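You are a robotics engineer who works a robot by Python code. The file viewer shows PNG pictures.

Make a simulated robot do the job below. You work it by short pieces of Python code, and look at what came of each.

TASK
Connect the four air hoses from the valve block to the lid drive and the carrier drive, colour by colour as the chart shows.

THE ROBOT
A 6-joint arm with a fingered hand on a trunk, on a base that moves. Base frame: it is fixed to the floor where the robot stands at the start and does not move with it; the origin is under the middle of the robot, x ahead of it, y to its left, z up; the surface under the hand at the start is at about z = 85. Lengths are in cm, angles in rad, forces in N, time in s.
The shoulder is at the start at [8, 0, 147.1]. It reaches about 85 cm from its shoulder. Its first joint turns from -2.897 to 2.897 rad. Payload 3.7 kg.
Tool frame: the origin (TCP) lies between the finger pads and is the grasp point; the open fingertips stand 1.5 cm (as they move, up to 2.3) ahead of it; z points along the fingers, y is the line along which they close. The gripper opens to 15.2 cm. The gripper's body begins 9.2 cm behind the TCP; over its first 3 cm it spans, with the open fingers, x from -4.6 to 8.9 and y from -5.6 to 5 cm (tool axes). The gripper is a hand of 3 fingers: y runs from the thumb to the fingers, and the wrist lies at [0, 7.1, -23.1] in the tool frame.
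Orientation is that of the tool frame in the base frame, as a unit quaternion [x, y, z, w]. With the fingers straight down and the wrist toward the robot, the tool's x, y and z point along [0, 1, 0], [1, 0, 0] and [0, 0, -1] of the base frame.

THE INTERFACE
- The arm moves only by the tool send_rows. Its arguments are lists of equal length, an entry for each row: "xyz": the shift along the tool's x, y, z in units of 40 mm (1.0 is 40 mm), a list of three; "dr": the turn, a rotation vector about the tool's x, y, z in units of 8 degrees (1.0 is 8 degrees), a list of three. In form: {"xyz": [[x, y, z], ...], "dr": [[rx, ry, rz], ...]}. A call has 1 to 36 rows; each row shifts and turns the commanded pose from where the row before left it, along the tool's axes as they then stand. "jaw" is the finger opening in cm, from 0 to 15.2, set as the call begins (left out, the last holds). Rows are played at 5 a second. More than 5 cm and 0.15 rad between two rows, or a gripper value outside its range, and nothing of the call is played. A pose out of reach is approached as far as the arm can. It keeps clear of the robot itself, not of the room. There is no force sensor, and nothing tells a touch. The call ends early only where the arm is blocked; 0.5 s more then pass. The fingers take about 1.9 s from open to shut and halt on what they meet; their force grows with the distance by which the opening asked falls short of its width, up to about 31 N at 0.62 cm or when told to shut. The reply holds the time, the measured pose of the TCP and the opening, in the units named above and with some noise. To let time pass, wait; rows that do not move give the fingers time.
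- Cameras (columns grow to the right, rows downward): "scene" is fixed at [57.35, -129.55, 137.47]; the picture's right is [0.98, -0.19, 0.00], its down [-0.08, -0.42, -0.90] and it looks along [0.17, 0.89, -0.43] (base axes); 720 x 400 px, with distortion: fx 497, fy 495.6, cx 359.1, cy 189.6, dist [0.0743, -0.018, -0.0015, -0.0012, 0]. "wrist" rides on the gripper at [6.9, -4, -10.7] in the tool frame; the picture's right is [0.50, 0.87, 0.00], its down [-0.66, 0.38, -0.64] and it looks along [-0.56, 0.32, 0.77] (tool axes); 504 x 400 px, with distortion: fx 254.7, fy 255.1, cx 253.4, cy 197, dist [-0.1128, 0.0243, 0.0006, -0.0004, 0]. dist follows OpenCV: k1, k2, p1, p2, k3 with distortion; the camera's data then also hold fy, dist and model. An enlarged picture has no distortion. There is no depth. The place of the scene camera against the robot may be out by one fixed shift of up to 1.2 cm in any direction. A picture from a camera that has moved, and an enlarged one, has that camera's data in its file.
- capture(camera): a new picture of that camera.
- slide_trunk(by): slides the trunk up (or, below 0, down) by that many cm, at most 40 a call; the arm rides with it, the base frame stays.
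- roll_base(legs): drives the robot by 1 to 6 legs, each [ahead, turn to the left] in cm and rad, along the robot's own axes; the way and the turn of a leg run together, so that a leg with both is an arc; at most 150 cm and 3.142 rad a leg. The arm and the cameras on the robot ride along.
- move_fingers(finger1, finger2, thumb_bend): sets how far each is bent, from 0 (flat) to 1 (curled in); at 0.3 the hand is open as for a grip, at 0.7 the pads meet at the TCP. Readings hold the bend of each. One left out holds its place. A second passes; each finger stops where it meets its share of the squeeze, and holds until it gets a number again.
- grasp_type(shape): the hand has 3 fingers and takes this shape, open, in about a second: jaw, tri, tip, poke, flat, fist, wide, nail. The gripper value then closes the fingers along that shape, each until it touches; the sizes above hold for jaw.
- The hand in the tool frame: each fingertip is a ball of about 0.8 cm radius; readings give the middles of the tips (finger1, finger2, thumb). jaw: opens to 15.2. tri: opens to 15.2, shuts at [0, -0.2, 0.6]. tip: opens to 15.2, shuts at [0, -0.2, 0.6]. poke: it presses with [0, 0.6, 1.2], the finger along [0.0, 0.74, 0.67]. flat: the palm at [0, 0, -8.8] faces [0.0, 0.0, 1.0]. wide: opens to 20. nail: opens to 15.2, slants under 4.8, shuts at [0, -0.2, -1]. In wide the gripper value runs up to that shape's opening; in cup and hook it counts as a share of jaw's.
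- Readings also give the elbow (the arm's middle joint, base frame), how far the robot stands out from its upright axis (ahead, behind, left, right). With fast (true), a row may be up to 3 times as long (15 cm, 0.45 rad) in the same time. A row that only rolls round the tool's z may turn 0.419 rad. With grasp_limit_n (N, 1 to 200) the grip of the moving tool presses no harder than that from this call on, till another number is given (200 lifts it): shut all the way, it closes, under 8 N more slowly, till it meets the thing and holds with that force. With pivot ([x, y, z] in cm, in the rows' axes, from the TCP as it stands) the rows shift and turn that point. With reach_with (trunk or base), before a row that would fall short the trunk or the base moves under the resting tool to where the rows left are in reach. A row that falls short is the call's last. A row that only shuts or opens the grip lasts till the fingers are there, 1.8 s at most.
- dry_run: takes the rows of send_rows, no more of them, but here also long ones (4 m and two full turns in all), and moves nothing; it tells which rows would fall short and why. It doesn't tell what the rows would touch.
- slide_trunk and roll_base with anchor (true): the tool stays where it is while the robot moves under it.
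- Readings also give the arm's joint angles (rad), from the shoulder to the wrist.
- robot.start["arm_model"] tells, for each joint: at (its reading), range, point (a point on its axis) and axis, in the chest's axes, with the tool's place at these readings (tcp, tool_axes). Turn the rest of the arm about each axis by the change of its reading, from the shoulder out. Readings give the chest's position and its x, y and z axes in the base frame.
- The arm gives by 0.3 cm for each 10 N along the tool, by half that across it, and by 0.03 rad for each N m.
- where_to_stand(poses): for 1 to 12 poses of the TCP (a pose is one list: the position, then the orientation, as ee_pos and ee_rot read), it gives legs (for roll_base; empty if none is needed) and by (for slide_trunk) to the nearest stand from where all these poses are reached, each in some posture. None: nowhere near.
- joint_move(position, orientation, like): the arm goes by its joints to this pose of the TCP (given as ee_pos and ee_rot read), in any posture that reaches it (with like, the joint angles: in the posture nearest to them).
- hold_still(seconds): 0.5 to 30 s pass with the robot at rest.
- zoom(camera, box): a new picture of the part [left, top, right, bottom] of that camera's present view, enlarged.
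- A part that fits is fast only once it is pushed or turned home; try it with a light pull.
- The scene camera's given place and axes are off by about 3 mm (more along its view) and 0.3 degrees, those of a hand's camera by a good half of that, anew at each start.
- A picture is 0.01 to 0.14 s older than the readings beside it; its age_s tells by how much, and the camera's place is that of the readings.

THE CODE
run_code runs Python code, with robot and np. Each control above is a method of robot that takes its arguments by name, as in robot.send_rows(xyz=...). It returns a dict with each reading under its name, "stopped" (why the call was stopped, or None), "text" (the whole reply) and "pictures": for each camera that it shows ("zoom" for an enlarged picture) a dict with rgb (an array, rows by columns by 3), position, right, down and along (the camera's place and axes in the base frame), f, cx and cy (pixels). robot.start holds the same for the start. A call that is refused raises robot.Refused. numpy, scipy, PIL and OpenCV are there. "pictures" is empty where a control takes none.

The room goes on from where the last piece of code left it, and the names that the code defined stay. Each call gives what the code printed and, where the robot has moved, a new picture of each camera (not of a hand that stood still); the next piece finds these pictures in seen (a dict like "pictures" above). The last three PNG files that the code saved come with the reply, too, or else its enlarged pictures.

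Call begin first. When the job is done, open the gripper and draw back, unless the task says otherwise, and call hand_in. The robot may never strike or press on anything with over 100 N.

Request:
begin()

```text
The code runs in /workdir/runs/start0.
t: 0.0
ee_pos: [53.88, -26.41, 111.53]
ee_rot: [0.708, 0.706, 0.0, 0.0]
opening: 15.21
shape: jaw
bend: [0.3, 0.3, 0.3]
fingertips: [[7.33, 4.21, 0.66], [-7.28, 4.24, 0.63], [-0.04, -8.39, 0.57]]
joint angles: [0.463, 1.342, 0.0, 0.044, -0.323, -2.011, -0.506]
elbow: [38.49, -15.32, 142.62]
trunk travel left (down, up): [-83.1, 0.9]
robot x, y, heading: [0.43, -0.04, 0.004]
stands out: [67.0, 26.8, 30.4, 34.9]
chest position: [-0.02, -0.06, 147.01]
chest axes: [[1.0, 0.0, 0.0], [0.0, 1.0, 0.0001], [0.0, -0.0001, 1.0]]
at 0 s; pictures: scene, wrist
```

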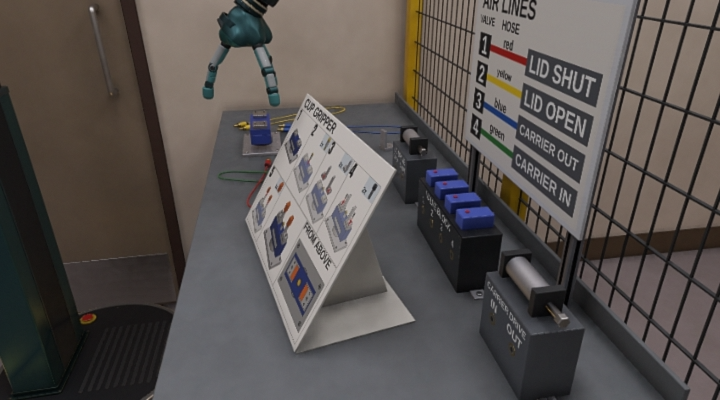

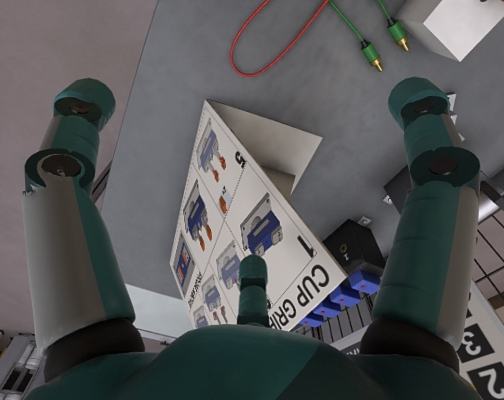

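```python
import json
print(robot.start.keys())
print(robot.start['arm_model'])
for k,v in robot.start['pictures'].items():
    print(k,{a:b for a,b in v.items() if a!='rgb'})
from PIL import Image
def save(p,name):
    Image.fromarray(p['rgb']).save(name)
r=robot.zoom(camera='scene',box=[230,80,410,360]); print(r['text']); save(r['pictures']['zoom'],'a.png')
r=robot.zoom(camera='scene',box=[200,80,440,213]); save(r['pictures']['zoom'],'b.png')
r=robot.zoom(camera='scene',box=[380,0,720,400]); save(r['pictures']['zoom'],'c.png')
```

```text
dict_keys(['stopped', 'text', 't', 'ee_pos', 'ee_rot', 'opening', 'shape', 'bend', 'fingertips', 'joint angles', 'elbow', 'trunk travel left (down, up)', 'robot x, y, heading', 'stands out', 'chest position', 'chest axes', 'pictures', 'arm_model'])
{'at': [0.46234, 1.34233, 0.0, 0.04433, -0.32236, -2.0101, -0.5058], 'range': [[-2.86234, 2.86234], [-1.15192, 2.16421], [0.0, 0.0], [0.03491, 2.56563], [-2.86234, 2.86234], [-2.00713, 0.95993], [-3.00197, 3.00197]], 'point': [[7.99, 0.02, 9.83], [7.99, 0.01, 0.01], [16.92, -4.43, -2.31], [38.46, -15.17, -4.31], [45.25, -18.55, -9.29], [60.91, -26.36, -12.54], [56.41, -26.36, -17.91]], 'axis': [[0.0, -0.0001, -1.0], [-0.446, -0.895, 0.0001], [0.0, 0.0, 0.0], [-0.446, -0.895, 0.0001], [0.8799, -0.4385, -0.183], [-0.3711, -0.8748, 0.3115], [-0.6427, -0.0001, -0.7661]], 'slides': [False, False, False, False, False, False, False], 'tcp': [53.84, -26.36, -35.6], 'tool_axes': [[-0.0001, 1.0, -0.0001], [1.0, 0.0001, 0.0002], [0.0002, -0.0001, -1.0]]}
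scene {'position': array([  57.35, -129.55,  137.47]), 'right': array([ 0.9827, -0.1851,  0.    ]), 'down': array([-0.0798, -0.4236, -0.9023]), 'along': array([ 0.1671,  0.8867, -0.431 ]), 'f': 497.0, 'cx': 359.1, 'cy': 189.6, 'fy': 495.6, 'dist': array([ 0.0743, -0.018 , -0.0015, -0.0012,  0.    ]), 'model': 'radial', 'age_s': 0.06}
wrist {'position': array([ 49.71, -19.39, 122.18]), 'right': array([0.8664, 0.4994, 0.0009]), 'down': array([ 0.3813, -0.6628,  0.6443]), 'along': array([ 0.3223, -0.558 , -0.7647]), 'f': 254.7, 'cx': 253.4, 'cy': 197.0, 'fy': 255.1, 'dist': array([-0.1128,  0.0243,  0.0006, -0.0004,  0.    ]), 'model': 'radial', 'age_s': 0.03}
1.43 times; it has an f, cx and cy of its own
at 0 s; pictures: a.png, b.png, c.png
```

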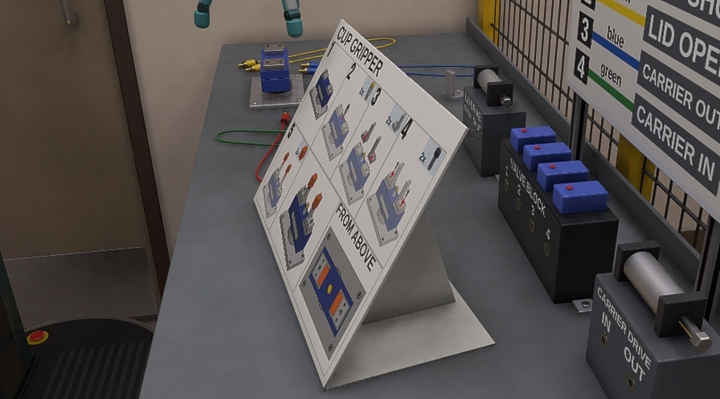

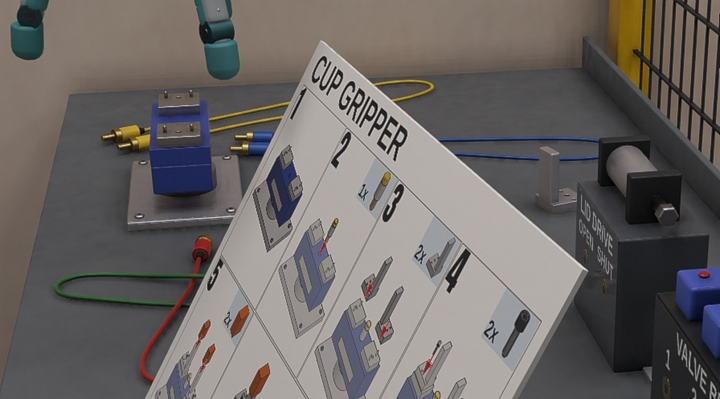

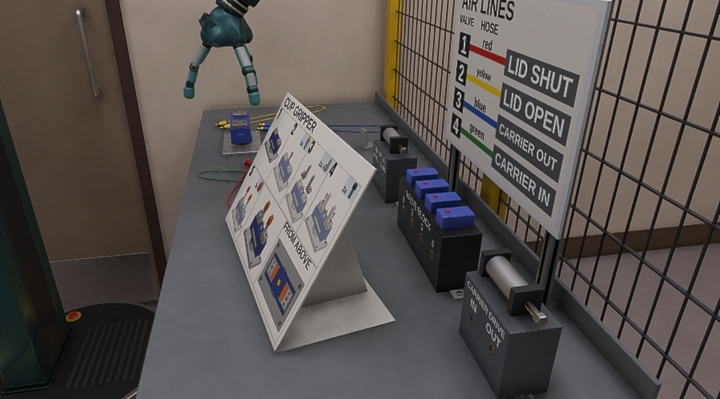

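```python
import cv2
from scipy.spatial.transform import Rotation as Rot
np.set_printoptions(precision=2,suppress=True,linewidth=150)
def ray(p,u,v):
    f=p['f'];fy=p.get('fy',f) or f
    d=p.get('dist',None)
    if d is not None and np.any(d):
        K=np.array([[f,0,p['cx']],[0,fy,p['cy']],[0,0,1.]])
        x,y=cv2.undistortPointsIter(np.array([[[u,v]]],float),K,np.array(d,float),None,None,(3,100,1e-9))[0,0]
    else:
        x=(u-p['cx'])/f;y=(v-p['cy'])/fy
    r=np.array(p['along'])+x*np.array(p['right'])+y*np.array(p['down'])
    return np.array(p['position'],float),r/np.linalg.norm(r)
def hit(p,u,v,val=85,ax=2):
    o,r=ray(p,u,v);return o+r*(val-o[ax])/r[ax]
def proj(p,P):
    d=np.array(P,float)-p['position']
    c=np.array([d@p['right'],d@p['down'],d@p['along']])
    f=p['f'];fy=p.get('fy',f) or f
    K=np.array([[f,0,p['cx']],[0,fy,p['cy']],[0,0,1.]])
    dd=p.get('dist',None)
    dd=np.zeros(5) if dd is None else np.array(dd,float)
    return cv2.projectPoints(c[None],np.zeros(3),np.zeros(3),K,dd)[0][0,0]
def tri(obs):
    A=np.zeros((3,3));b=np.zeros(3);rs=[]
    for p,u,v in obs:
        o,r=ray(p,u,v);M=np.eye(3)-np.outer(r,r);A+=M;b+=M@o;rs.append((o,M))
    P=np.linalg.solve(A,b)
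    return P,np.array([np.linalg.norm(M@(P-o)) for o,M in rs])
S0=robot.start['pictures']['scene'];W0=robot.start['pictures']['wrist']
for n,uv in dict(tl=(222,111),tr=(396,104),nl=(155,399),stand1=(297,352),stand2=(414,321),stand3=(247,222),vb1=(459,291),vb2=(418,224),cd1=(481,333),cd2=(527,399),ld=(406,203),ld2=(393,185),fix=(243,156),fix2=(279,153),green=(220,176),red=(268,165),yel=(240,126)).items():
    print(n,hit(S0,*uv))
def zoom(cam,box,name=None):
    r=robot.zoom(camera=cam,box=[int(b) for b in box]);p=r['pictures']['zoom']
    if name: save(p,name)
    return p
z1=zoom('scene',[380,120,500,187+40],'a.png')
z2=zoom('scene',[400,180,520,300],'b.png')
z3=zoom('scene',[460,260,600,400],'c.png')
print({a:b for a,b in z1.items() if a!='rgb'})
```

```text
tl [41.19 52.58 85.  ]
tr [105.63  50.5   85.  ]
nl [ 40.37 -78.29  85.  ]
stand1 [ 58.76 -73.65  85.  ]
stand2 [ 77.28 -70.39  85.  ]
stand3 [ 51.06 -33.07  85.  ]
vb1 [ 87.01 -64.4   85.  ]
vb2 [ 86.9  -40.75  85.  ]
cd1 [ 86.5  -74.79  85.  ]
cd2 [ 87.33 -87.29  85.  ]
ld [ 87.04 -30.72  85.  ]
ld2 [ 86.51 -20.55  85.  ]
fix [49.43  6.26 85.  ]
fix2 [59.52  6.82 85.  ]
green [43.94 -6.97 85.  ]
red [56.2  -1.71 85.  ]
yel [47.94 33.95 85.  ]
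{'position': array([  57.35, -129.55,  137.47]), 'right': array([ 0.98, -0.19,  0.  ]), 'down': array([-0.08, -0.42, -0.9 ]), 'along': array([ 0.17,  0.89, -0.43]), 'f': 1849.9, 'cx': 60.0, 'cy': 259.0, 'age_s': 0.06}
at 0 s; pictures: a.png, b.png, c.png
```

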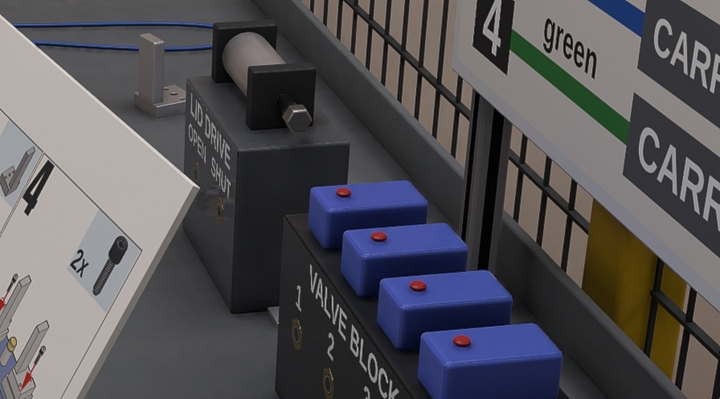

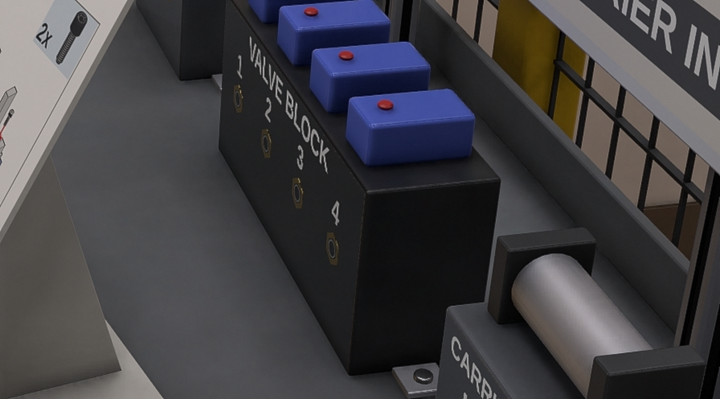

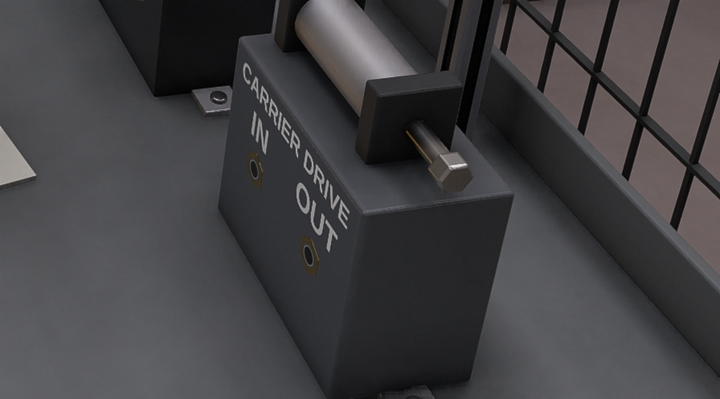

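```python
from scipy.optimize import least_squares
AM=robot.start['arm_model']
AT=np.array(AM['at']);RNG=np.array(AM['range']);PT=np.array(AM['point']);AX=np.array(AM['axis'])
T0=np.eye(4);T0[:3,:3]=np.array(AM['tool_axes']).T;T0[:3,3]=AM['tcp']
u,s,vt=np.linalg.svd(T0[:3,:3]);T0[:3,:3]=u@vt
last=robot.start
def chestT(r=None):
    r=r or last
    C=np.eye(4);C[:3,:3]=np.array(r['chest axes']).T;C[:3,3]=r['chest position'];return C
def fk(q,C=None,pts=False):
    T=(chestT() if C is None else C).copy();P=[]
    for i in range(7):
        P.append(T[:3,:3]@PT[i]+T[:3,3])
        if i==2: continue
        R=Rot.from_rotvec(AX[i]/np.linalg.norm(AX[i])*(q[i]-AT[i])).as_matrix()
        M=np.eye(4);M[:3,:3]=R;M[:3,3]=PT[i]-R@PT[i];T=T@M
    T=T@T0
    return (T,np.array(P)) if pts else T
IDX=[0,1,3,4,5,6]
def ik(p,R,q0,C=None):
    def full(x):
        q=np.zeros(7);q[IDX]=x;return q
    def res(x):
        T=fk(full(x),C)
        return np.r_[T[:3,3]-p,20*Rot.from_matrix(R.T@T[:3,:3]).as_rotvec()]
    lo=RNG[IDX,0];hi=RNG[IDX,1]
    s=least_squares(res,np.clip(np.array(q0)[IDX],lo+1e-3,hi-1e-3),bounds=(lo,hi),max_nfev=60)
    return full(s.x),np.linalg.norm(s.fun)
def ikall(p,R,C=None,n=14):
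    rng=np.random.default_rng(0);out=[]
    for k in range(n):
        q0=rng.uniform(RNG[:,0],RNG[:,1]);q0[0]*=0.3
        q,e=ik(p,R,q0,C)
        if e<0.05 and not any(np.abs(q-o).max()<0.05 for o in out): out.append(q)
    return out
def pose(r=None):
    r=r or last
    return np.array(r['ee_pos'],float),Rot.from_quat(r['ee_rot']).as_matrix()
print(fk(last['joint angles']),pose())
# stand corners by triangulation
print(tri([(S0,247,222),(W0,206,100)]))
print(tri([(S0,307,93),(W0,348,277)]))
for n,uv in dict(gp1=(379,69),gp2=(407,50),red=(245,76),box=(461,61),box2=(398,18),st2=(323,137)).items(): print(n,hit(W0,*uv))
for n,(p,uv) in dict(v1=(z2,(238,98)),v2=(z2,(266,143)),v3=(z2,(297,192)),v4=(z2,(333,247)),cin=(z3,(255,170)),cout=(z3,(310,256)),lo=(z1,(196,174)),ls=(z1,(221,209)),vtop=(z2,(367,190)),ctop=(z3,(359,214)),ltop=(z1,(236,149))).items(): print(n,hit(p,*uv,87,0))
```

```text
[[  0.     1.    -0.    53.76]
 [  1.    -0.     0.   -26.44]
 [  0.    -0.    -1.   111.39]
 [  0.     0.     0.     1.  ]] (array([ 53.88, -26.41, 111.53]), array([[ 0.,  1.,  0.],
       [ 1., -0.,  0.],
       [ 0.,  0., -1.]]))
(array([ 50.58, -33.71,  85.34]), array([0.52, 0.52]))
(array([ 65.12, -30.7 , 111.57]), array([0.37, 0.37]))
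gp1 [ 68.93 -17.52  85.  ]
gp2 [ 70.44 -13.56  85.  ]
red [ 53.41 -28.08  85.  ]
box [ 78.3  -10.05  85.  ]
box2 [ 66.48 -11.6   85.  ]
st2 [ 68.8  -29.96  85.  ]
v1 [ 87.   -42.96  89.66]
v2 [ 87.   -48.52  89.54]
v3 [ 87.   -54.08  89.47]
v4 [ 87.   -59.84  89.5 ]
cin [ 87.   -76.61  89.09]
cout [ 87.   -82.77  89.06]
lo [ 87.   -20.65  89.94]
ls [ 87.   -26.9   90.15]
vtop [ 87.   -63.39  95.1 ]
ctop [ 87.   -85.93  94.37]
ltop [ 87.   -29.62  95.3 ]
at 0 s; pictures: none, as the robot has not moved
```

```python
def rows_to(p0,R0,p1,R1,step=3.0,astep=0.12,nmin=1):
    rv=Rot.from_matrix(R0.T@R1).as_rotvec();d=np.array(p1)-p0
    n=int(max(nmin,np.ceil(np.linalg.norm(d)/step),np.ceil(np.linalg.norm(rv)/astep)))
    xyz=[];dr=[];R=R0.copy()
    for i in range(n):
        xyz.append((R.T@d/n/4).tolist());dr.append((rv/n/np.radians(8)).tolist())
        R=R@Rot.from_rotvec(rv/n).as_matrix()
    return xyz,dr
def upd(r):
    global last
    last=r
    if r.get('stopped'): print('STOPPED',r['stopped'])
    return r
def status():
    p,R=pose();print('p',p,'z',R[:,2],'x',R[:,0],'open',last['opening'],'q',np.array(last['joint angles']),'base',last['robot x, y, heading'],'chest z',last['chest position'][2])
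def goto(p1,R1=None,step=3.0,astep=0.12,dry=False,**kw):
    p0,R0=pose()
    if R1 is None:R1=R0
    xyz,dr=rows_to(p0,R0,np.array(p1,float),R1,step,astep)
    if dry:
        r=robot.dry_run(xyz=xyz[:36],dr=dr[:36]);print(r['text']);return r
    for i in range(0,len(xyz),36):
        r=upd(robot.send_rows(xyz=xyz[i:i+36],dr=dr[i:i+36],**kw))
        if r.get('stopped'):print(r['text']);break
    return r
RD=np.array([[0,1,0],[1,0,0],[0,0,-1.]])
def Rz(a):return Rot.from_euler('z',a,degrees=True).as_matrix()
def Ry(a):return Rot.from_euler('y',a,degrees=True).as_matrix()
def Rx(a):return Rot.from_euler('x',a,degrees=True).as_matrix()
for P in ([54,-26,122],[55,0,122],[55,20,122]):
  for yaw in (0,90,180,-90):
    for t in (0,20):
      print(P,yaw,t,ikall(np.array(P,float),Ry(-t)@Rz(yaw)@RD,n=6))
```

```text
[54, -26, 122] 0 0 []
[54, -26, 122] 0 20 []
[54, -26, 122] 90 0 [array([ 0.39,  0.91,  0.  ,  1.47, -0.7 , -1.96, -2.37])]
[54, -26, 122] 90 20 [array([ 0.46,  0.72,  0.  ,  1.83, -0.51, -1.89, -2.23])]
[54, -26, 122] 180 0 [array([ 0.59,  0.84,  0.  ,  1.63,  0.38, -1.84,  2.77])]
[54, -26, 122] 180 20 [array([ 0.69,  0.64,  0.  ,  1.9 ,  0.58, -1.6 ,  2.77])]
[54, -26, 122] -90 0 []
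[54, -26, 122] -90 20 []
[55, 0, 122] 0 0 []
[55, 0, 122] 0 20 []
[55, 0, 122] 90 0 []
[55, 0, 122] 90 20 []
[55, 0, 122] 180 0 []
[55, 0, 122] 180 20 []
[55, 0, 122] -90 0 []
[55, 0, 122] -90 20 []
[55, 20, 122] 0 0 []
[55, 20, 122] 0 20 []
[55, 20, 122] 90 0 []
[55, 20, 122] 90 20 []
[55, 20, 122] 180 0 [array([-0.47,  0.8 ,  0.  ,  1.74, -0.31, -1.87, -2.87])]
[55, 20, 122] 180 20 [array([-0.55,  0.59,  0.  ,  2.02, -0.47, -1.62, -2.87])]
[55, 20, 122] -90 0 []
[55, 20, 122] -90 20 [array([-0.32,  0.7 ,  0.  ,  1.9 ,  0.61, -1.96,  2.18])]
at 0 s; pictures: none, as the robot has not moved
```

```python
q=np.array([0.59,0.84,0.,1.63,0.38,-1.84,2.77]);print(fk(q,pts=True)[1])
q=np.array([0,0,0.,0.04,0,0,0]);print(fk(q,pts=True))
for sh in ('tip','nail','tri','jaw'):
    r=upd(robot.grasp_type(shape=sh));print(sh,r['fingertips'])
    for j in (5,3,2,1,0):
        r=upd(robot.send_rows(xyz=[[0,0,0]],dr=[[0,0,0]],jaw=j));print('  ',j,r['opening'],r['bend'],r['fingertips'],r['t'])
print(r['text'])
```

```text
[[  7.97  -0.04 156.84]
 [  7.97  -0.05 147.02]
 [ 14.31  -4.28 140.18]
 [ 31.03 -15.49 126.84]
 [ 37.65 -19.91 131.21]
 [ 46.84 -26.08 145.15]
 [ 51.35 -26.08 139.79]]
(array([[ 0.  ,  0.74,  0.67, 19.31],
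       [ 1.  , -0.  ,  0.  , -0.04],
       [ 0.  ,  0.67, -0.74, 64.78],
       [ 0.  ,  0.  ,  0.  ,  1.  ]]), array([[  7.97,  -0.04, 156.84],
       [  7.97,  -0.05, 147.02],
       [  7.97,  -0.04, 136.78],
       [ 11.47,  -0.05, 112.88],
       [  8.3 ,  -0.04, 104.38],
       [  9.02,  -0.05,  86.6 ],
       [  9.31,  -0.05,  79.6 ]]))
tip [[7.33, 4.21, 0.66], [-7.28, 4.24, 0.63], [-0.04, -8.39, 0.57]]
   5 4.76 [0.58, 0.58, 0.57] [[2.74, 1.6, 0.65], [-2.78, 1.65, 0.6], [-0.01, -3.25, 0.59]] 3.4
   3 2.98 [0.64, 0.64, 0.62] [[1.79, 1.01, 0.55], [-1.77, 0.99, 0.51], [-0.07, -2.33, 0.6]] 4.7
   2 1.96 [0.65, 0.65, 0.65] [[1.59, 0.93, 0.69], [-1.51, 0.93, 0.69], [-0.01, -1.74, 0.56]] 6.0
   1 0.87 [0.7, 0.7, 0.67] [[0.88, 0.54, 0.55], [-0.91, 0.57, 0.5], [0.05, -1.26, 0.55]] 7.3
   0 0.0 [0.71, 0.71, 0.7] [[0.55, 0.31, 0.59], [-0.66, 0.33, 0.61], [-0.04, -0.66, 0.59]] 8.2
nail [[6.55, 3.82, 0.97], [-6.47, 3.8, 0.92], [0.11, -7.96, 0.82]]
   5 5.05 [0.61, 0.61, 0.47] [[2.79, 1.58, -0.83], [-2.82, 1.66, -0.75], [-0.03, -3.27, -0.95]] 11.7
   3 2.73 [0.71, 0.71, 0.54] [[1.71, 0.94, -1.09], [-1.74, 1.03, -1.12], [0.0, -2.2, -1.11]] 13.0
   2 2.0 [0.72, 0.72, 0.57] [[1.41, 0.76, -1.26], [-1.38, 0.76, -1.23], [-0.01, -1.75, -1.13]] 13.8
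   1 0.83 [0.74, 0.74, 0.93] [[0.93, 0.52, -1.04], [-0.95, 0.53, -1.13], [0.03, -1.14, -1.07]] 14.8
   0 0.0 [0.75, 0.75, 0.89] [[0.51, 0.35, -0.95], [-0.6, 0.28, -0.91], [-0.09, -0.6, -0.96]] 15.7
tri [[6.94, 4.02, 0.82], [-6.92, 3.95, 0.81], [-0.03, -7.93, 0.8]]
   5 4.88 [0.57, 0.57, 0.57] [[2.84, 1.63, 0.63], [-2.81, 1.58, 0.59], [0.02, -3.4, 0.63]] 19.0
   3 2.93 [0.63, 0.63, 0.62] [[1.86, 1.07, 0.63], [-1.9, 1.14, 0.58], [-0.02, -2.34, 0.57]] 20.1
   2 1.94 [0.7, 0.7, 0.65] [[1.01, 0.62, 0.34], [-0.9, 0.55, 0.36], [-0.02, -1.57, 0.46]] 21.1
   1 1.05 [0.68, 0.68, 0.67] [[1.1, 0.62, 0.63], [-1.12, 0.56, 0.61], [-0.05, -1.31, 0.64]] 22.3
   0 0.02 [0.7, 0.7, 0.7] [[0.68, 0.41, 0.69], [-0.6, 0.42, 0.77], [-0.01, -0.71, 0.7]] 23.2
jaw [[6.5, 3.83, 1.0], [-6.51, 3.82, 0.9], [-0.1, -7.74, 0.89]]
   5 4.84 [0.57, 0.58, 0.57] [[2.74, 1.65, 0.55], [-2.89, 1.64, 0.6], [0.03, -3.3, 0.59]] 26.7
   3 2.93 [0.63, 0.63, 0.62] [[1.89, 1.04, 0.62], [-1.83, 1.08, 0.58], [0.02, -2.2, 0.63]] 27.8
   2 2.07 [0.67, 0.67, 0.64] [[1.3, 0.73, 0.51], [-1.35, 0.71, 0.49], [-0.02, -1.66, 0.44]] 28.5
   1 1.1 [0.71, 0.71, 0.68] [[0.74, 0.37, 0.33], [-0.58, 0.38, 0.3], [-0.04, -0.89, 0.36]] 29.4
   0 0.0 [0.7, 0.7, 0.7] [[0.74, 0.4, 0.6], [-0.64, 0.36, 0.69], [-0.06, -0.81, 0.57]] 30.3
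t: 30.3
ee_pos: [53.89, -26.41, 111.53]
ee_rot: [0.708, 0.706, 0.0, 0.0]
opening: 0.0
shape: jaw
bend: [0.7, 0.7, 0.7]
fingertips: [[0.74, 0.4, 0.6], [-0.64, 0.36, 0.69], [-0.06, -0.81, 0.57]]
joint angles: [0.463, 1.342, 0.0, 0.044, -0.323, -2.011, -0.506]
elbow: [38.49, -15.32, 142.62]
joints allow a turn about the tool's z of: [0.0, 0.0]
trunk travel left (down, up): [-83.1, 0.9]
robot x, y, heading: [0.43, -0.04, 0.004]
stands out: [67.0, 26.8, 30.4, 31.7]
chest position: [-0.02, -0.06, 147.01]
chest axes: [[1.0, 0.0, -0.0001], [0.0, 1.0, 0.0001], [0.0001, -0.0001, 1.0]]
at 30 s; pictures: scene, wrist
```

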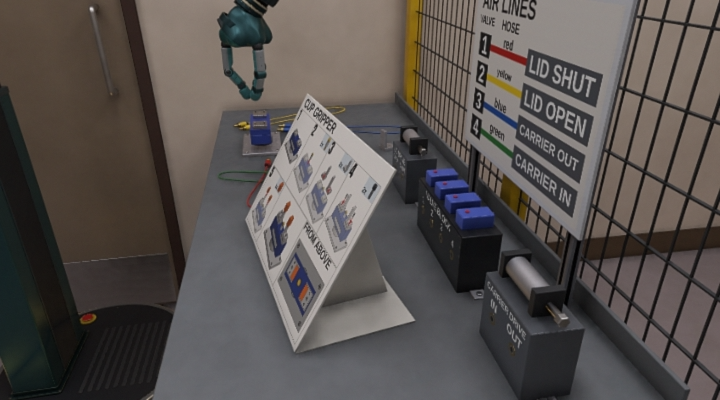

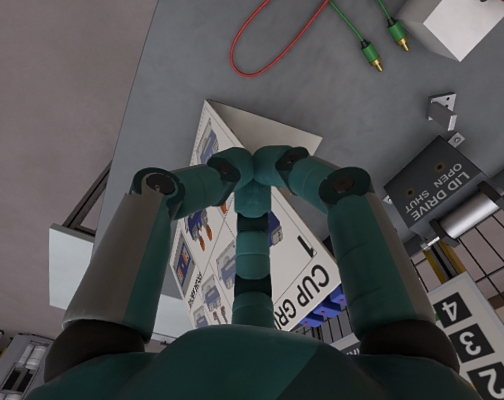

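```python
z=zoom('wrist',[330,0,430,80],'a.png')
zz=zoom('scene',[215,95,335,162],'b.png')
zz=zoom('scene',[200,140,320,207],'c.png')
```

```text
at 30 s; pictures: a.png, b.png, c.png
```

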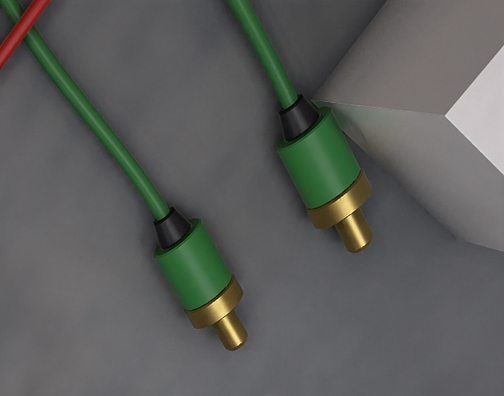

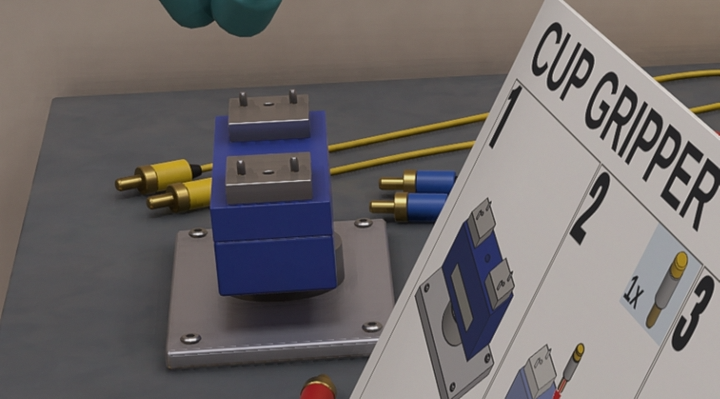

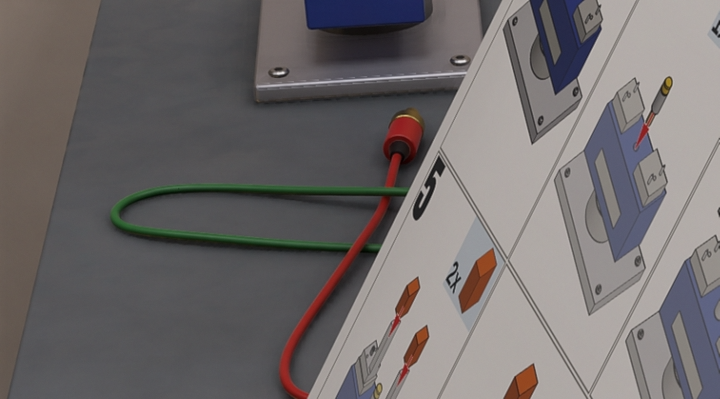

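```python
h=lambda u,v:hit(z,u,v,86.0)
print('tip',h(238,348),'collar',h(218,305),'rear',h(178,240),'boot',h(165,213))
print('dia',np.linalg.norm(h(157,262)-h(207,228)),np.linalg.norm(h(189,322)-h(243,285)),'pin',np.linalg.norm(h(219,334)-h(242,322)), 'hose',np.linalg.norm(h(94,137)-h(106,128)))
# the fingers go flat to open the camera view
for P in ([52,-15,111],[50,0,111],[48,15,111],[48,0,105],[45,0,115],[50,-10,118],[50,10,118]):
  for yaw in (0,30,60,90,120,150,-30,-60,-90,-120,-150):
      s=ikall(np.array(P,float),Rz(yaw)@RD,n=4)
      if s: print(P,yaw,s)
```

```text
tip [ 68.91 -17.62  86.  ] collar [ 67.36 -17.07  86.  ] rear [ 64.9  -16.44  86.  ] boot [ 64.03 -16.14  86.  ]
dia 1.5537013660553638 1.7295966622215055 pin 0.7164205940190533 hose 0.36276078343864854
[52, -15, 111] 90 [array([ 0.18,  0.59,  0.  ,  1.64, -0.75, -1.96, -2.15])]
[52, -15, 111] 120 [array([ 0.21,  0.51,  0.  ,  1.8 , -0.51, -1.77, -2.55])]
[52, -15, 111] 150 [array([ 0.29,  0.47,  0.  ,  1.88, -0.15, -1.67, -2.98])]
[52, -15, 111] -150 [array([ 0.45,  0.53,  0.  ,  1.77,  0.58, -1.81,  2.45])]
[50, 0, 111] 120 [array([-0.16,  0.45,  0.  ,  1.91, -0.71, -1.97, -2.35])]
[50, 0, 111] 150 [array([-0.1 ,  0.39,  0.  ,  2.03, -0.4 , -1.8 , -2.73])]
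[50, 0, 111] -120 [array([ 0.16,  0.45,  0.  ,  1.91,  0.71, -1.96,  2.35])]
[50, 0, 111] -150 [array([ 0.1 ,  0.39,  0.  ,  2.03,  0.39, -1.8 ,  2.74])]
[48, 15, 111] 150 [array([-0.5 ,  0.45,  0.  ,  1.92, -0.62, -1.89, -2.46])]
[48, 15, 111] -120 [array([-0.24,  0.42,  0.  ,  1.97,  0.5 , -1.83,  2.61])]
[48, 0, 105] 120 [array([-0.17,  0.31,  0.  ,  1.89, -0.68, -1.84, -2.23])]
[48, 0, 105] 150 [array([-0.11,  0.23,  0.  ,  2.  , -0.39, -1.64, -2.66])]
[48, 0, 105] -120 [array([ 0.17,  0.31,  0.  ,  1.89,  0.67, -1.84,  2.24])]
[48, 0, 105] -150 [array([ 0.1 ,  0.23,  0.  ,  2.  ,  0.39, -1.63,  2.66])]
[50, -10, 118] 150 [array([ 0.18,  0.55,  0.  ,  2.09, -0.24, -1.96, -2.96])]
[50, 10, 118] -150 [array([-0.18,  0.55,  0.  ,  2.09,  0.24, -1.96,  2.97])]
at 30 s; pictures: none, as the robot has not moved
```

```python
import time
za=zoom('scene',[0,60,300,400],'a.png')
zb=zoom('wrist',[0,120,200,400],'b.png')
for P,R in (([84.3,-43,89.5],Ry(-15)@Rz(90)@RD),([84.3,-83,89.5],Ry(-15)@Rz(90)@RD),([84.3,-21,89.5],Ry(-15)@Rz(90)@RD)):
    print(robot.where_to_stand(poses=[P+Rot.from_matrix(R).as_quat().tolist()])['text'])
```

```text
legs: [[0.0, -0.464], [33.54, 0.0], [0.0, 0.464]]
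by: -20.0
legs: [[0.0, -0.876], [58.58, 0.0], [0.0, 0.876]]
by: -20.0
legs: [[0.0, -0.244], [30.92, 0.0], [0.0, 0.244]]
by: -10.0
at 30 s; pictures: scene, wrist, a.png, b.png
```

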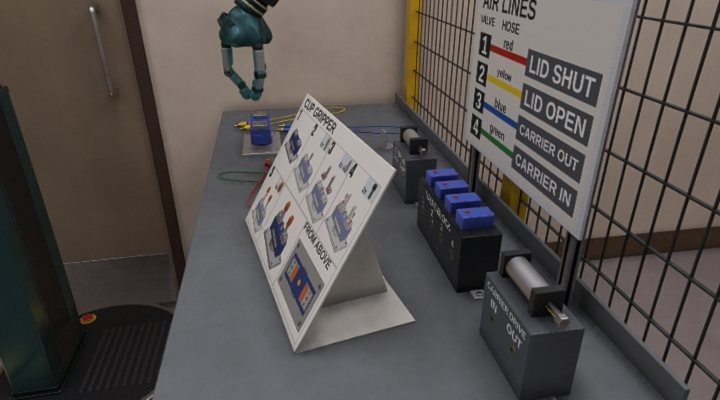

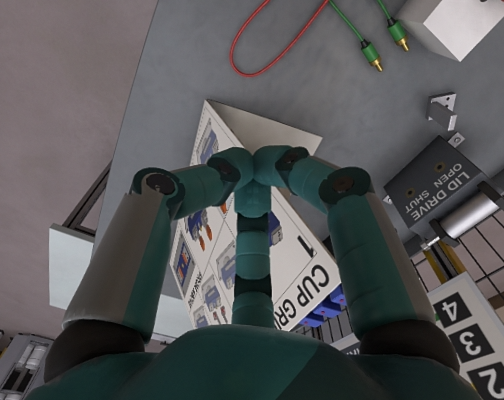

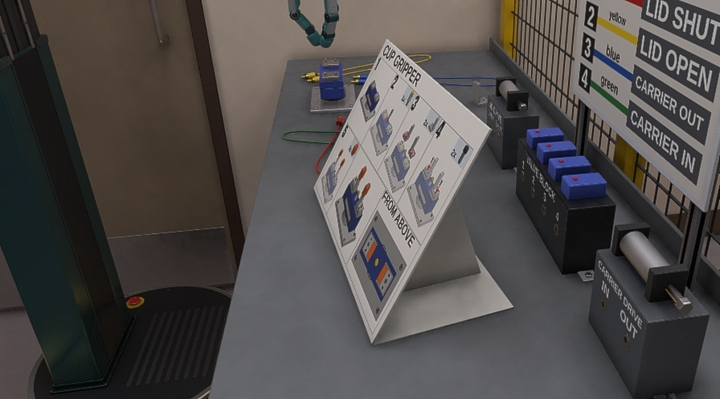

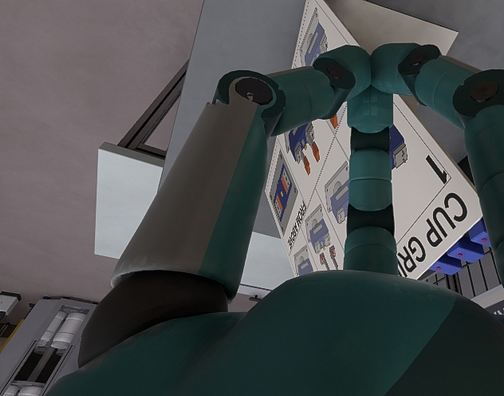

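```python
def path_rows(poses,p0=None,R0=None):
    if p0 is None:p0,R0=pose()
    X=[];D=[]
    for p,R in poses:
        x,d=rows_to(p0,R0,p,R,4.5,0.14);X+=x;D+=d;p0,R0=p,R
    return X,D
def send(X,D,dry=False,**kw):
    if dry:
        r=robot.dry_run(xyz=X[:36],dr=D[:36]);print(r['text']);return r
    for i in range(0,len(X),36):
        r=upd(robot.send_rows(xyz=X[i:i+36],dr=D[i:i+36],**kw))
        if r.get('stopped'):print(r['text']);break
    return r
def jpath(qs,step=3.0,astep=0.12,q0=None):
    q0=np.array(last['joint angles']) if q0 is None else q0
    out=[];Q=[]
    for q1 in qs:
        q1=np.array(q1,float)
        Ts=[fk(q0+(q1-q0)*s) for s in np.linspace(0,1,21)]
        dm=max(np.linalg.norm(a[:3,3]-b[:3,3]) for a,b in zip(Ts,Ts[1:]))*20
        am=max(Rot.from_matrix(a[:3,:3].T@b[:3,:3]).magnitude() for a,b in zip(Ts,Ts[1:]))*20
        n=int(max(1,np.ceil(dm/step),np.ceil(am/astep)))
        for s in np.linspace(0,1,n+1)[1:]:
            q=q0+(q1-q0)*s;T=fk(q);out.append((T[:3,3],T[:3,:3]));Q.append(q)
        q0=q1
    return out,Q
qa=[0.1,1.3,0,0.2,-0.323,-1.95,-0.506]
qb=[-0.05,0.6,0,1.9,-0.3,-1.85,-2.8]
P,Q=jpath([qa,qb])
for p,R in P[::2]:print(p,R[:,2])
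```

```text
[ 55.45 -24.58 111.43] [ 0.02 -0.01 -1.  ]
[ 58.59 -20.56 111.56] [ 0.06 -0.02 -1.  ]
[ 61.38 -16.17 111.75] [ 0.1  -0.02 -0.99]
[ 63.75 -11.43 111.98] [ 0.15 -0.02 -0.99]
[ 65.67  -7.7  112.06] [ 0.19  0.05 -0.98]
[ 66.89  -5.3  112.19] [ 0.21  0.16 -0.96]
[ 67.35  -3.11 112.53] [ 0.21  0.26 -0.94]
[ 67.11  -1.23 112.99] [ 0.18  0.33 -0.93]
[ 66.26   0.25 113.47] [ 0.14  0.38 -0.92]
[ 64.93   1.29 113.95] [ 0.09  0.39 -0.92]
[ 63.23   1.86 114.39] [ 0.04  0.37 -0.93]
[ 61.3    1.94 114.82] [ 0.    0.33 -0.95]
[ 59.26   1.58 115.28] [-0.02  0.25 -0.97]
[ 57.18   0.82 115.84] [-0.02  0.15 -0.99]
[ 55.13  -0.27 116.6 ] [ 0.01  0.04 -1.  ]
at 30 s; pictures: none, as the robot has not moved
```

```python
print(hit(W0,423,22,66.5,0),hit(W0,461,61,78.3,0))
X,D=path_rows(P)
r=send(X,D,dry=True)
r=send(X,D,jaw=15.2);status()
```

```text
[ 66.5  -11.52  90.84] [ 78.3  -10.05  85.  ]
would fall short: row 12, 14, 15, 16, 17, 18, 19, 20, 21, 22, 23, 24, 25, 26, 27, 28, 29 (row 12: joint 3 at its end (1 is at the shoulder); short by 0.6 cm and 0.052 rad; another posture of the arm reaches the last pose; with reach_with the robot looks for a place from which the rows are in reach)
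fingertips at the last pose, as now bent (base frame): [[54.3, -0.7, 115.9], [54.9, 0.5, 115.9], [55.6, -0.5, 116.0]]
p [ 67.09  -4.58 112.17] z [ 0.21  0.19 -0.96] x [-0.68  0.73 -0.  ] open 15.09 q [ 0.07  1.36  0.    0.06 -0.3  -1.71 -0.82] base [0.43, -0.04, 0.004] chest z 147.01
at 33 s; pictures: scene, wrist
```

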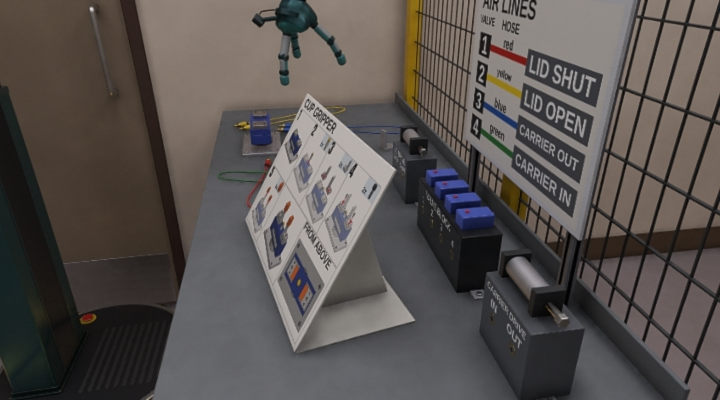

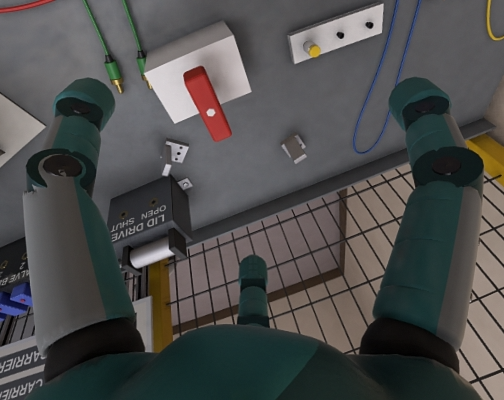

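```python
W1=seen['wrist']
zb=zoom('wrist',[130,0,270,160],'b.png')
def quat(R):return Rot.from_matrix(R).as_quat().tolist()
def jmove(p,R,like=None):
    kw={} if like is None else dict(like=[float(a) for a in like])
    r=upd(robot.joint_move(position=[float(a) for a in p],orientation=quat(R),**kw));status();return r
T=fk(np.array(qb));print(T)
r=jmove(T[:3,3],T[:3,:3],qb);print(r['text'])
```

```text
[[ -0.44  -0.9    0.01  55.13]
 [ -0.9    0.44   0.04  -0.28]
 [ -0.04   0.01  -1.   116.6 ]
 [  0.     0.     0.     1.  ]]
p [ 55.1   -0.29 116.56] z [ 0.01  0.04 -1.  ] x [-0.44 -0.9  -0.04] open 15.09 q [-0.05  0.59  0.    1.9  -0.3  -1.84 -2.8 ] base [0.43, -0.04, 0.004] chest z 147.29
t: 36.8
ee_pos: [55.1, -0.29, 116.56]
ee_rot: [-0.529, 0.848, 0.012, 0.014]
opening: 15.09
shape: jaw
bend: [0.3, 0.3, 0.3]
fingertips: [[7.4, 4.19, 0.53], [-7.35, 4.18, 0.51], [0.04, -8.38, 0.59]]
joint angles: [-0.051, 0.592, 0.0, 1.904, -0.3, -1.843, -2.801]
elbow: [30.16, 0.86, 121.02]
trunk travel left (down, up): [-83.1, 0.9]
robot x, y, heading: [0.43, -0.04, 0.004]
stands out: [63.9, 26.8, 30.4, 30.4]
chest position: [0.14, 0.11, 147.29]
chest axes: [[1.0, 0.0, -0.0001], [0.0, 1.0, 0.0001], [0.0001, -0.0001, 1.0]]
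at 37 s; pictures: scene, wrist, b.png
```

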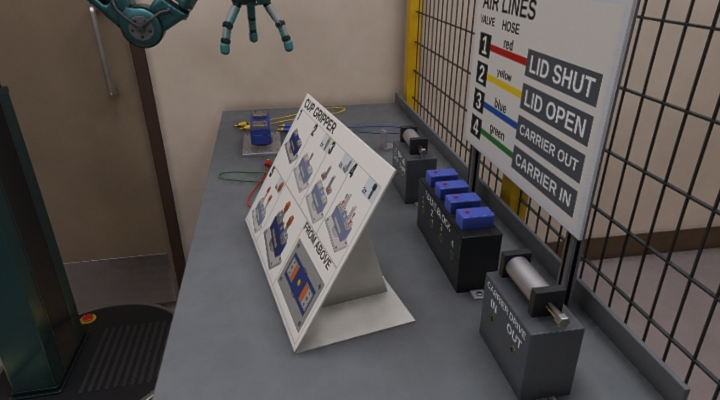

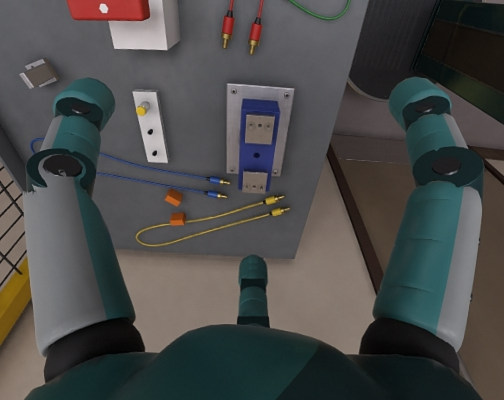

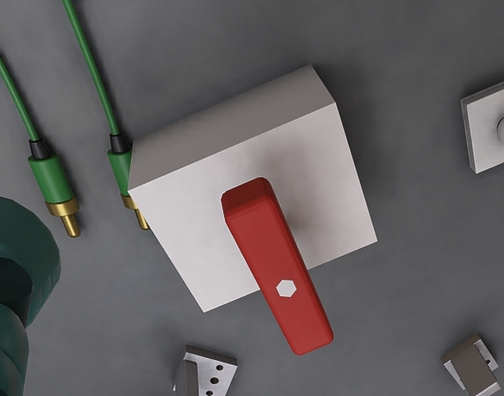

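```python
W2=seen['wrist']
za=zoom('wrist',[120,150,300,270],'a.png')
zb=zoom('wrist',[180,0,360,110],'b.png')
zc=zoom('wrist',[0,40,200,220],'c.png')
for n,uv in dict(ye1=(284,197),ye2=(290,209),yloop=(137,238),bl1=(230,183),bl2=(227,196),bloop=(32,145),r1=(225,48),r2=(252,53),pad1=(175,198),pad2=(177,219),corner=(295,259),edge=(368,0),fix1=(227,84),fix2=(294,88),fix3=(226,173),hold1=(132,91),hold2=(167,163),brk=(38,72),box1=(179,40),).items(): print(n,hit(W2,*uv,85.5))
print(tri([(W1,176,153),(W0,442,105)]),tri([(W1,294,150),(W2,38,72)]))
print('box top',tri([(W1,234,35),(W2,166,50)]),tri([(W1,252,92),(W2,113,49)]),tri([(W1,144,73),(W0,423,22)]),tri([(W1,174,124),(W0,461,61)]))
print('lever',tri([(W1,211,113),(W2,103,8)]))
```

```text
ye1 [46.72 28.35 85.5 ]
ye2 [44.79 31.91 85.5 ]
yloop [83.45 46.07 85.5 ]
bl1 [58.58 25.35 85.5 ]
bl2 [59.21 29.06 85.5 ]
bloop [99.12 18.32 85.5 ]
r1 [59.62 -0.35 85.5 ]
r2 [55.58  0.09 85.5 ]
pad1 [70.9 30.6 85.5]
pad2 [71.39 37.52 85.5 ]
corner [40.05 51.5  85.5 ]
edge [40.32 -8.26 85.5 ]
fix1 [59.27  5.   85.5 ]
fix2 [48.49  4.83 85.5 ]
fix3 [59.41 22.8  85.5 ]
hold1 [75.15  6.87 85.5 ]
hold2 [71.25 21.17 85.5 ]
brk [90.83  3.98 85.5 ]
box1 [66.4  -1.13 85.5 ]
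(array([ 81.52, -15.81,  85.39]), array([0.31, 0.31])) (array([87.79,  2.91, 89.06]), array([0.01, 0.01]))
box top (array([65.73, -1.51, 94.18]), array([0.04, 0.04])) (array([72.25, -1.5 , 94.11]), array([0.1, 0.1])) (array([ 66.28, -11.74,  91.56]), array([0.16, 0.16])) (array([ 73.17, -11.81,  91.88]), array([0.14, 0.14]))
lever (array([69.5 , -6.25, 99.78]), array([0.02, 0.02]))
at 37 s; pictures: a.png, b.png, c.png
```

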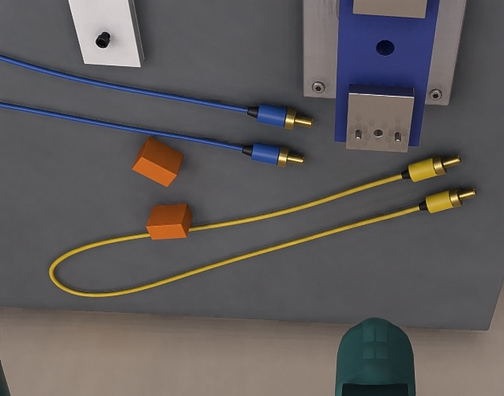

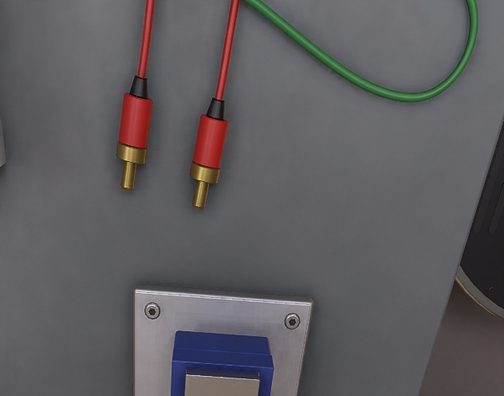

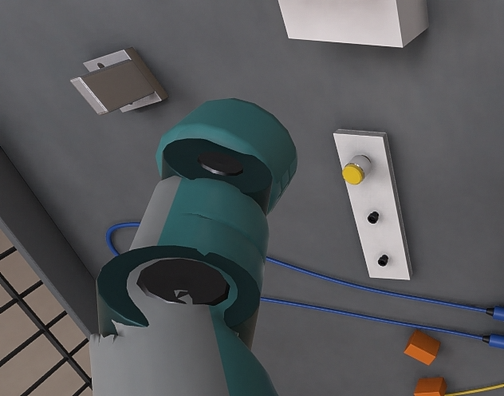

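```python
def gojoint(qs,dry=False,step=3.5,astep=0.13,**kw):
    P,Q=jpath(qs,step,astep)
    # take out the model's small offset
    T=fk(np.array(last['joint angles']));p,R=pose();dp=p-T[:3,3];dR=R@T[:3,:3].T
    P=[(a+dp,dR@b) for a,b in P]
    X,D=path_rows(P)
    r=send(X,D,dry=dry,**kw)
    if not dry:status()
    return r
r=gojoint([[0.8,0.6,0,1.9,-0.3,-1.85,-2.8]]);W3=r['pictures']['wrist'];save(W3,'a.png')
r=gojoint([[1.3,0.6,0,1.9,-0.3,-1.85,-2.8]]);W4=r['pictures']['wrist']
```

```text
p [ 38.89 -35.68 116.72] z [ 0.03  0.01 -1.  ] x [-0.97 -0.25 -0.04] open 15.09 q [ 0.8   0.6   0.    1.9  -0.3  -1.85 -2.8 ] base [0.43, -0.04, 0.004] chest z 147.29
Traceback (most recent call last):
  File "code13", line 11, in <module>
    r=gojoint([[0.8,0.6,0,1.9,-0.3,-1.85,-2.8]]);W3=r['pictures']['wrist'];save(W3,'a.png')
                                                    ~~~~~~~~~~~~~^^^^^^^^^
KeyError: 'wrist'
at 40 s; pictures: scene, wrist
```

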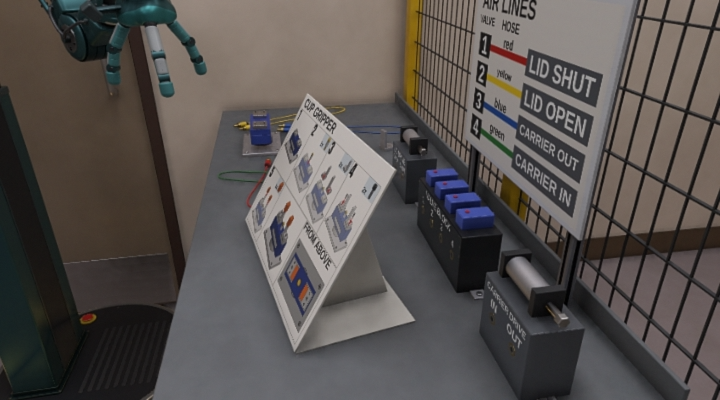

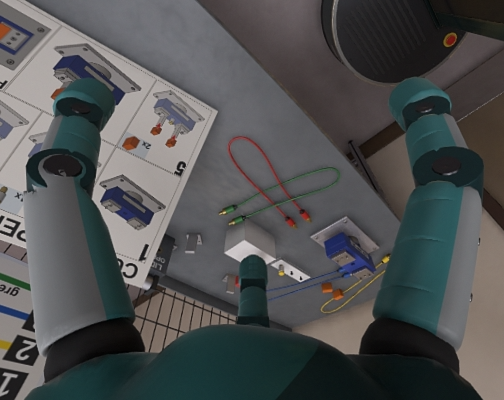

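```python
W3=seen['wrist']
def cap(c='wrist',name=None):
    p=robot.capture(camera=c)['pictures'][c]
    if name:save(p,name)
    return p
z3h=zoom('wrist',[200,120,360,247],'a.png')
r=gojoint([[1.4,0.6,0,1.9,-0.3,-1.85,-2.8]]);W4=cap('wrist','b.png')
r=gojoint([[1.4,0.6,0,1.9,-0.3,-1.85,-2.0]]);W5=cap('wrist')
```

```text
p [ 13.38 -46.74 116.89] z [ 0.04 -0.   -1.  ] x [-0.94  0.33 -0.03] open 15.09 q [ 1.4   0.6   0.    1.89 -0.3  -1.85 -2.8 ] base [0.43, -0.04, 0.004] chest z 147.29
p [ 19.03 -51.22 118.97] z [ 0.43 -0.3  -0.85] x [-0.45  0.75 -0.49] open 15.09 q [ 1.4   0.6   0.    1.9  -0.29 -1.85 -2.  ] base [0.43, -0.04, 0.004] chest z 147.29
at 44 s; pictures: scene, wrist, a.png, b.png
```

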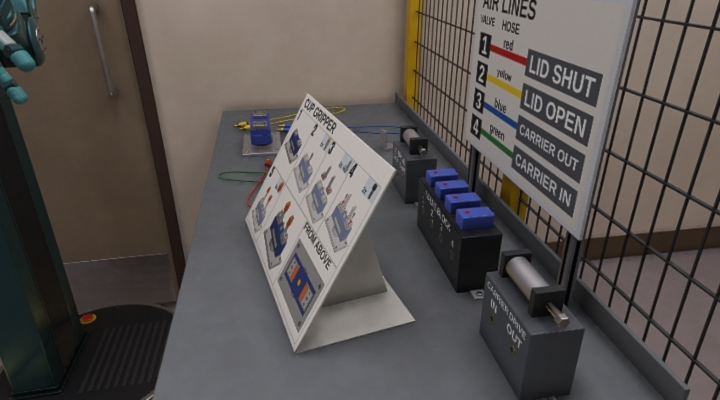

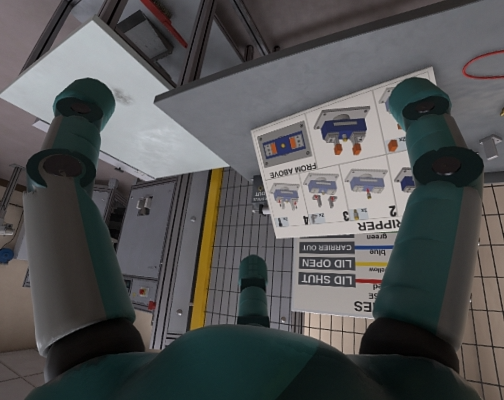

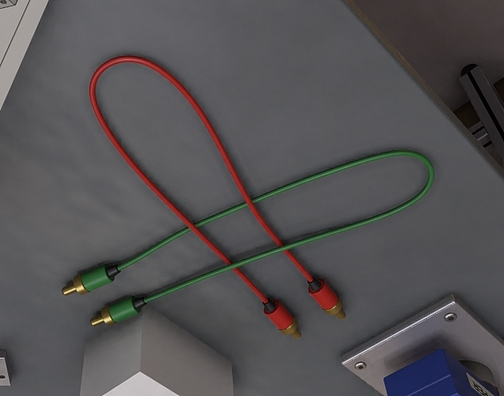

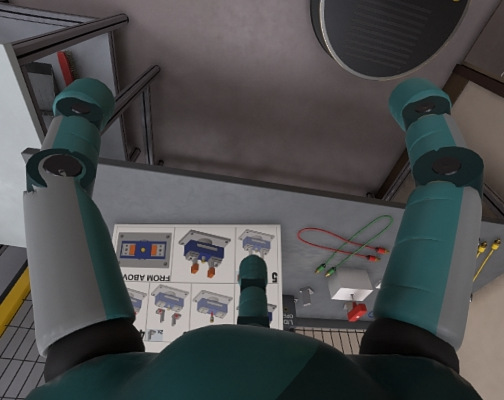

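```python
S1=seen['scene'];W5=seen['wrist']
e,_=tri([(S1,88,318),(W3,450,40)]);print('estop',e,_)
zb=e[2]-1
print('column foot',hit(S1,52,394,zb),hit(S1,80,335,zb))
print('base rim',[hit(W4,*uv,zb) for uv in ((322,20),(350,65),(385,77),(430,62),(466,10))])
print('legs',hit(W4,157,69,0),hit(W4,125,20,0),hit(W3,352,143,0))
print('table corner',hit(W5,155,97,85),hit(W4,24,152,85),tri([(W5,155,97),(W4,24,152)]))
print('nb table',hit(W5,95,16,85),hit(W5,0,95,85),hit(W5,95,16,78))
print('sign', tri([(W5,251,131),(S1,297,352),(W4,115,224)]),tri([(W5,278,238),(S1,396,172)]),tri([(W4,281,224),(S1,247,222),(W3,217,110)]))
print('board',tri([(W5,292,313),(S1,650,-40)]),tri([(W5,293,232),(S1,581,239)]))
a=zoom('wrist',[0,0,252,200],'a.png')
```

```text
estop [-6.54 18.13 26.53] [0.6 0.6]
column foot [ -6.5  -12.48  25.53] [-6.47 11.14 25.53]
base rim [array([ 10.67, -23.76,  25.53]), array([22.66, -8.37, 25.53]), array([23.65,  7.1 , 25.53]), array([14.12, 21.93, 25.53]), array([-4.32, 24.61, 25.53])]
legs [ 45.79 -88.33   0.  ] [  26.54 -101.93    0.  ] [45.81 49.13  0.  ]
table corner [ 38.22 -90.19  85.  ] [ 39.3  -91.08  85.  ] (array([ 38.91, -90.87,  84.8 ]), array([0.44, 0.44]))
nb table [ 18.48 -84.08  85.  ] [  18.74 -129.4    85.  ] [ 20.31 -91.05  78.  ]
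sign (array([ 58.45, -74.65,  85.54]), array([0.31, 0.41, 0.3 ])) (array([ 73.18, -71.65, 111.43]), array([0.02, 0.02])) (array([ 50.71, -33.16,  84.77]), array([0.23, 0.42, 0.43]))
board (array([ 99.83, -75.49, 134.42]), array([1.53, 1.53])) (array([ 98.45, -76.68, 102.94]), array([1.34, 1.34]))
at 44 s; pictures: a.png
```

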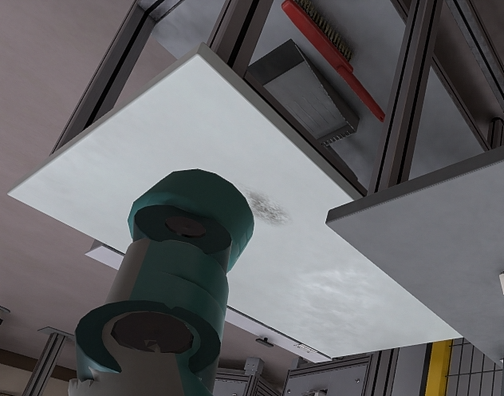

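```python
p=np.array([42,-42,112.]);R=Rz(70)@RD
q,e=ik(p,R,last['joint angles']);print(q,e)
P,Q=jpath([q]);print([a.round(0) for a,b in P])
r=gojoint([q],jaw=0)
upd(robot.hold_still(seconds=1))
def zoomat(cam,P,half,name=None):
    pic=cap(cam);u,v=proj(pic,P);H,W=pic['rgb'].shape[:2]
    hw=half*W/H
    u=np.clip(u,hw,W-hw);v=np.clip(v,half,H-half)
    return zoom(cam,[u-hw,v-half,u+hw,v+half],name)
Z1=zoomat('scene',p+[0,0,6],55,'a.png')
```

```text
[ 0.77  0.77  0.    1.32 -0.63 -1.72 -2.21] 5.057778325819315e-12
[array([ 22., -51., 118.]), array([ 25., -50., 117.]), array([ 27., -50., 116.]), array([ 30., -49., 115.]), array([ 33., -48., 115.]), array([ 35., -47., 114.]), array([ 38., -45., 113.]), array([ 40., -44., 113.]), array([ 42., -42., 112.])]
p [ 41.85 -42.02 111.64] z [-0.01 -0.   -1.  ] x [-0.94  0.34  0.01] open 9.79 q [ 0.77  0.77  0.    1.31 -0.64 -1.71 -2.21] base [0.43, -0.04, 0.004] chest z 147.32
at 47 s; pictures: scene, wrist, a.png
```

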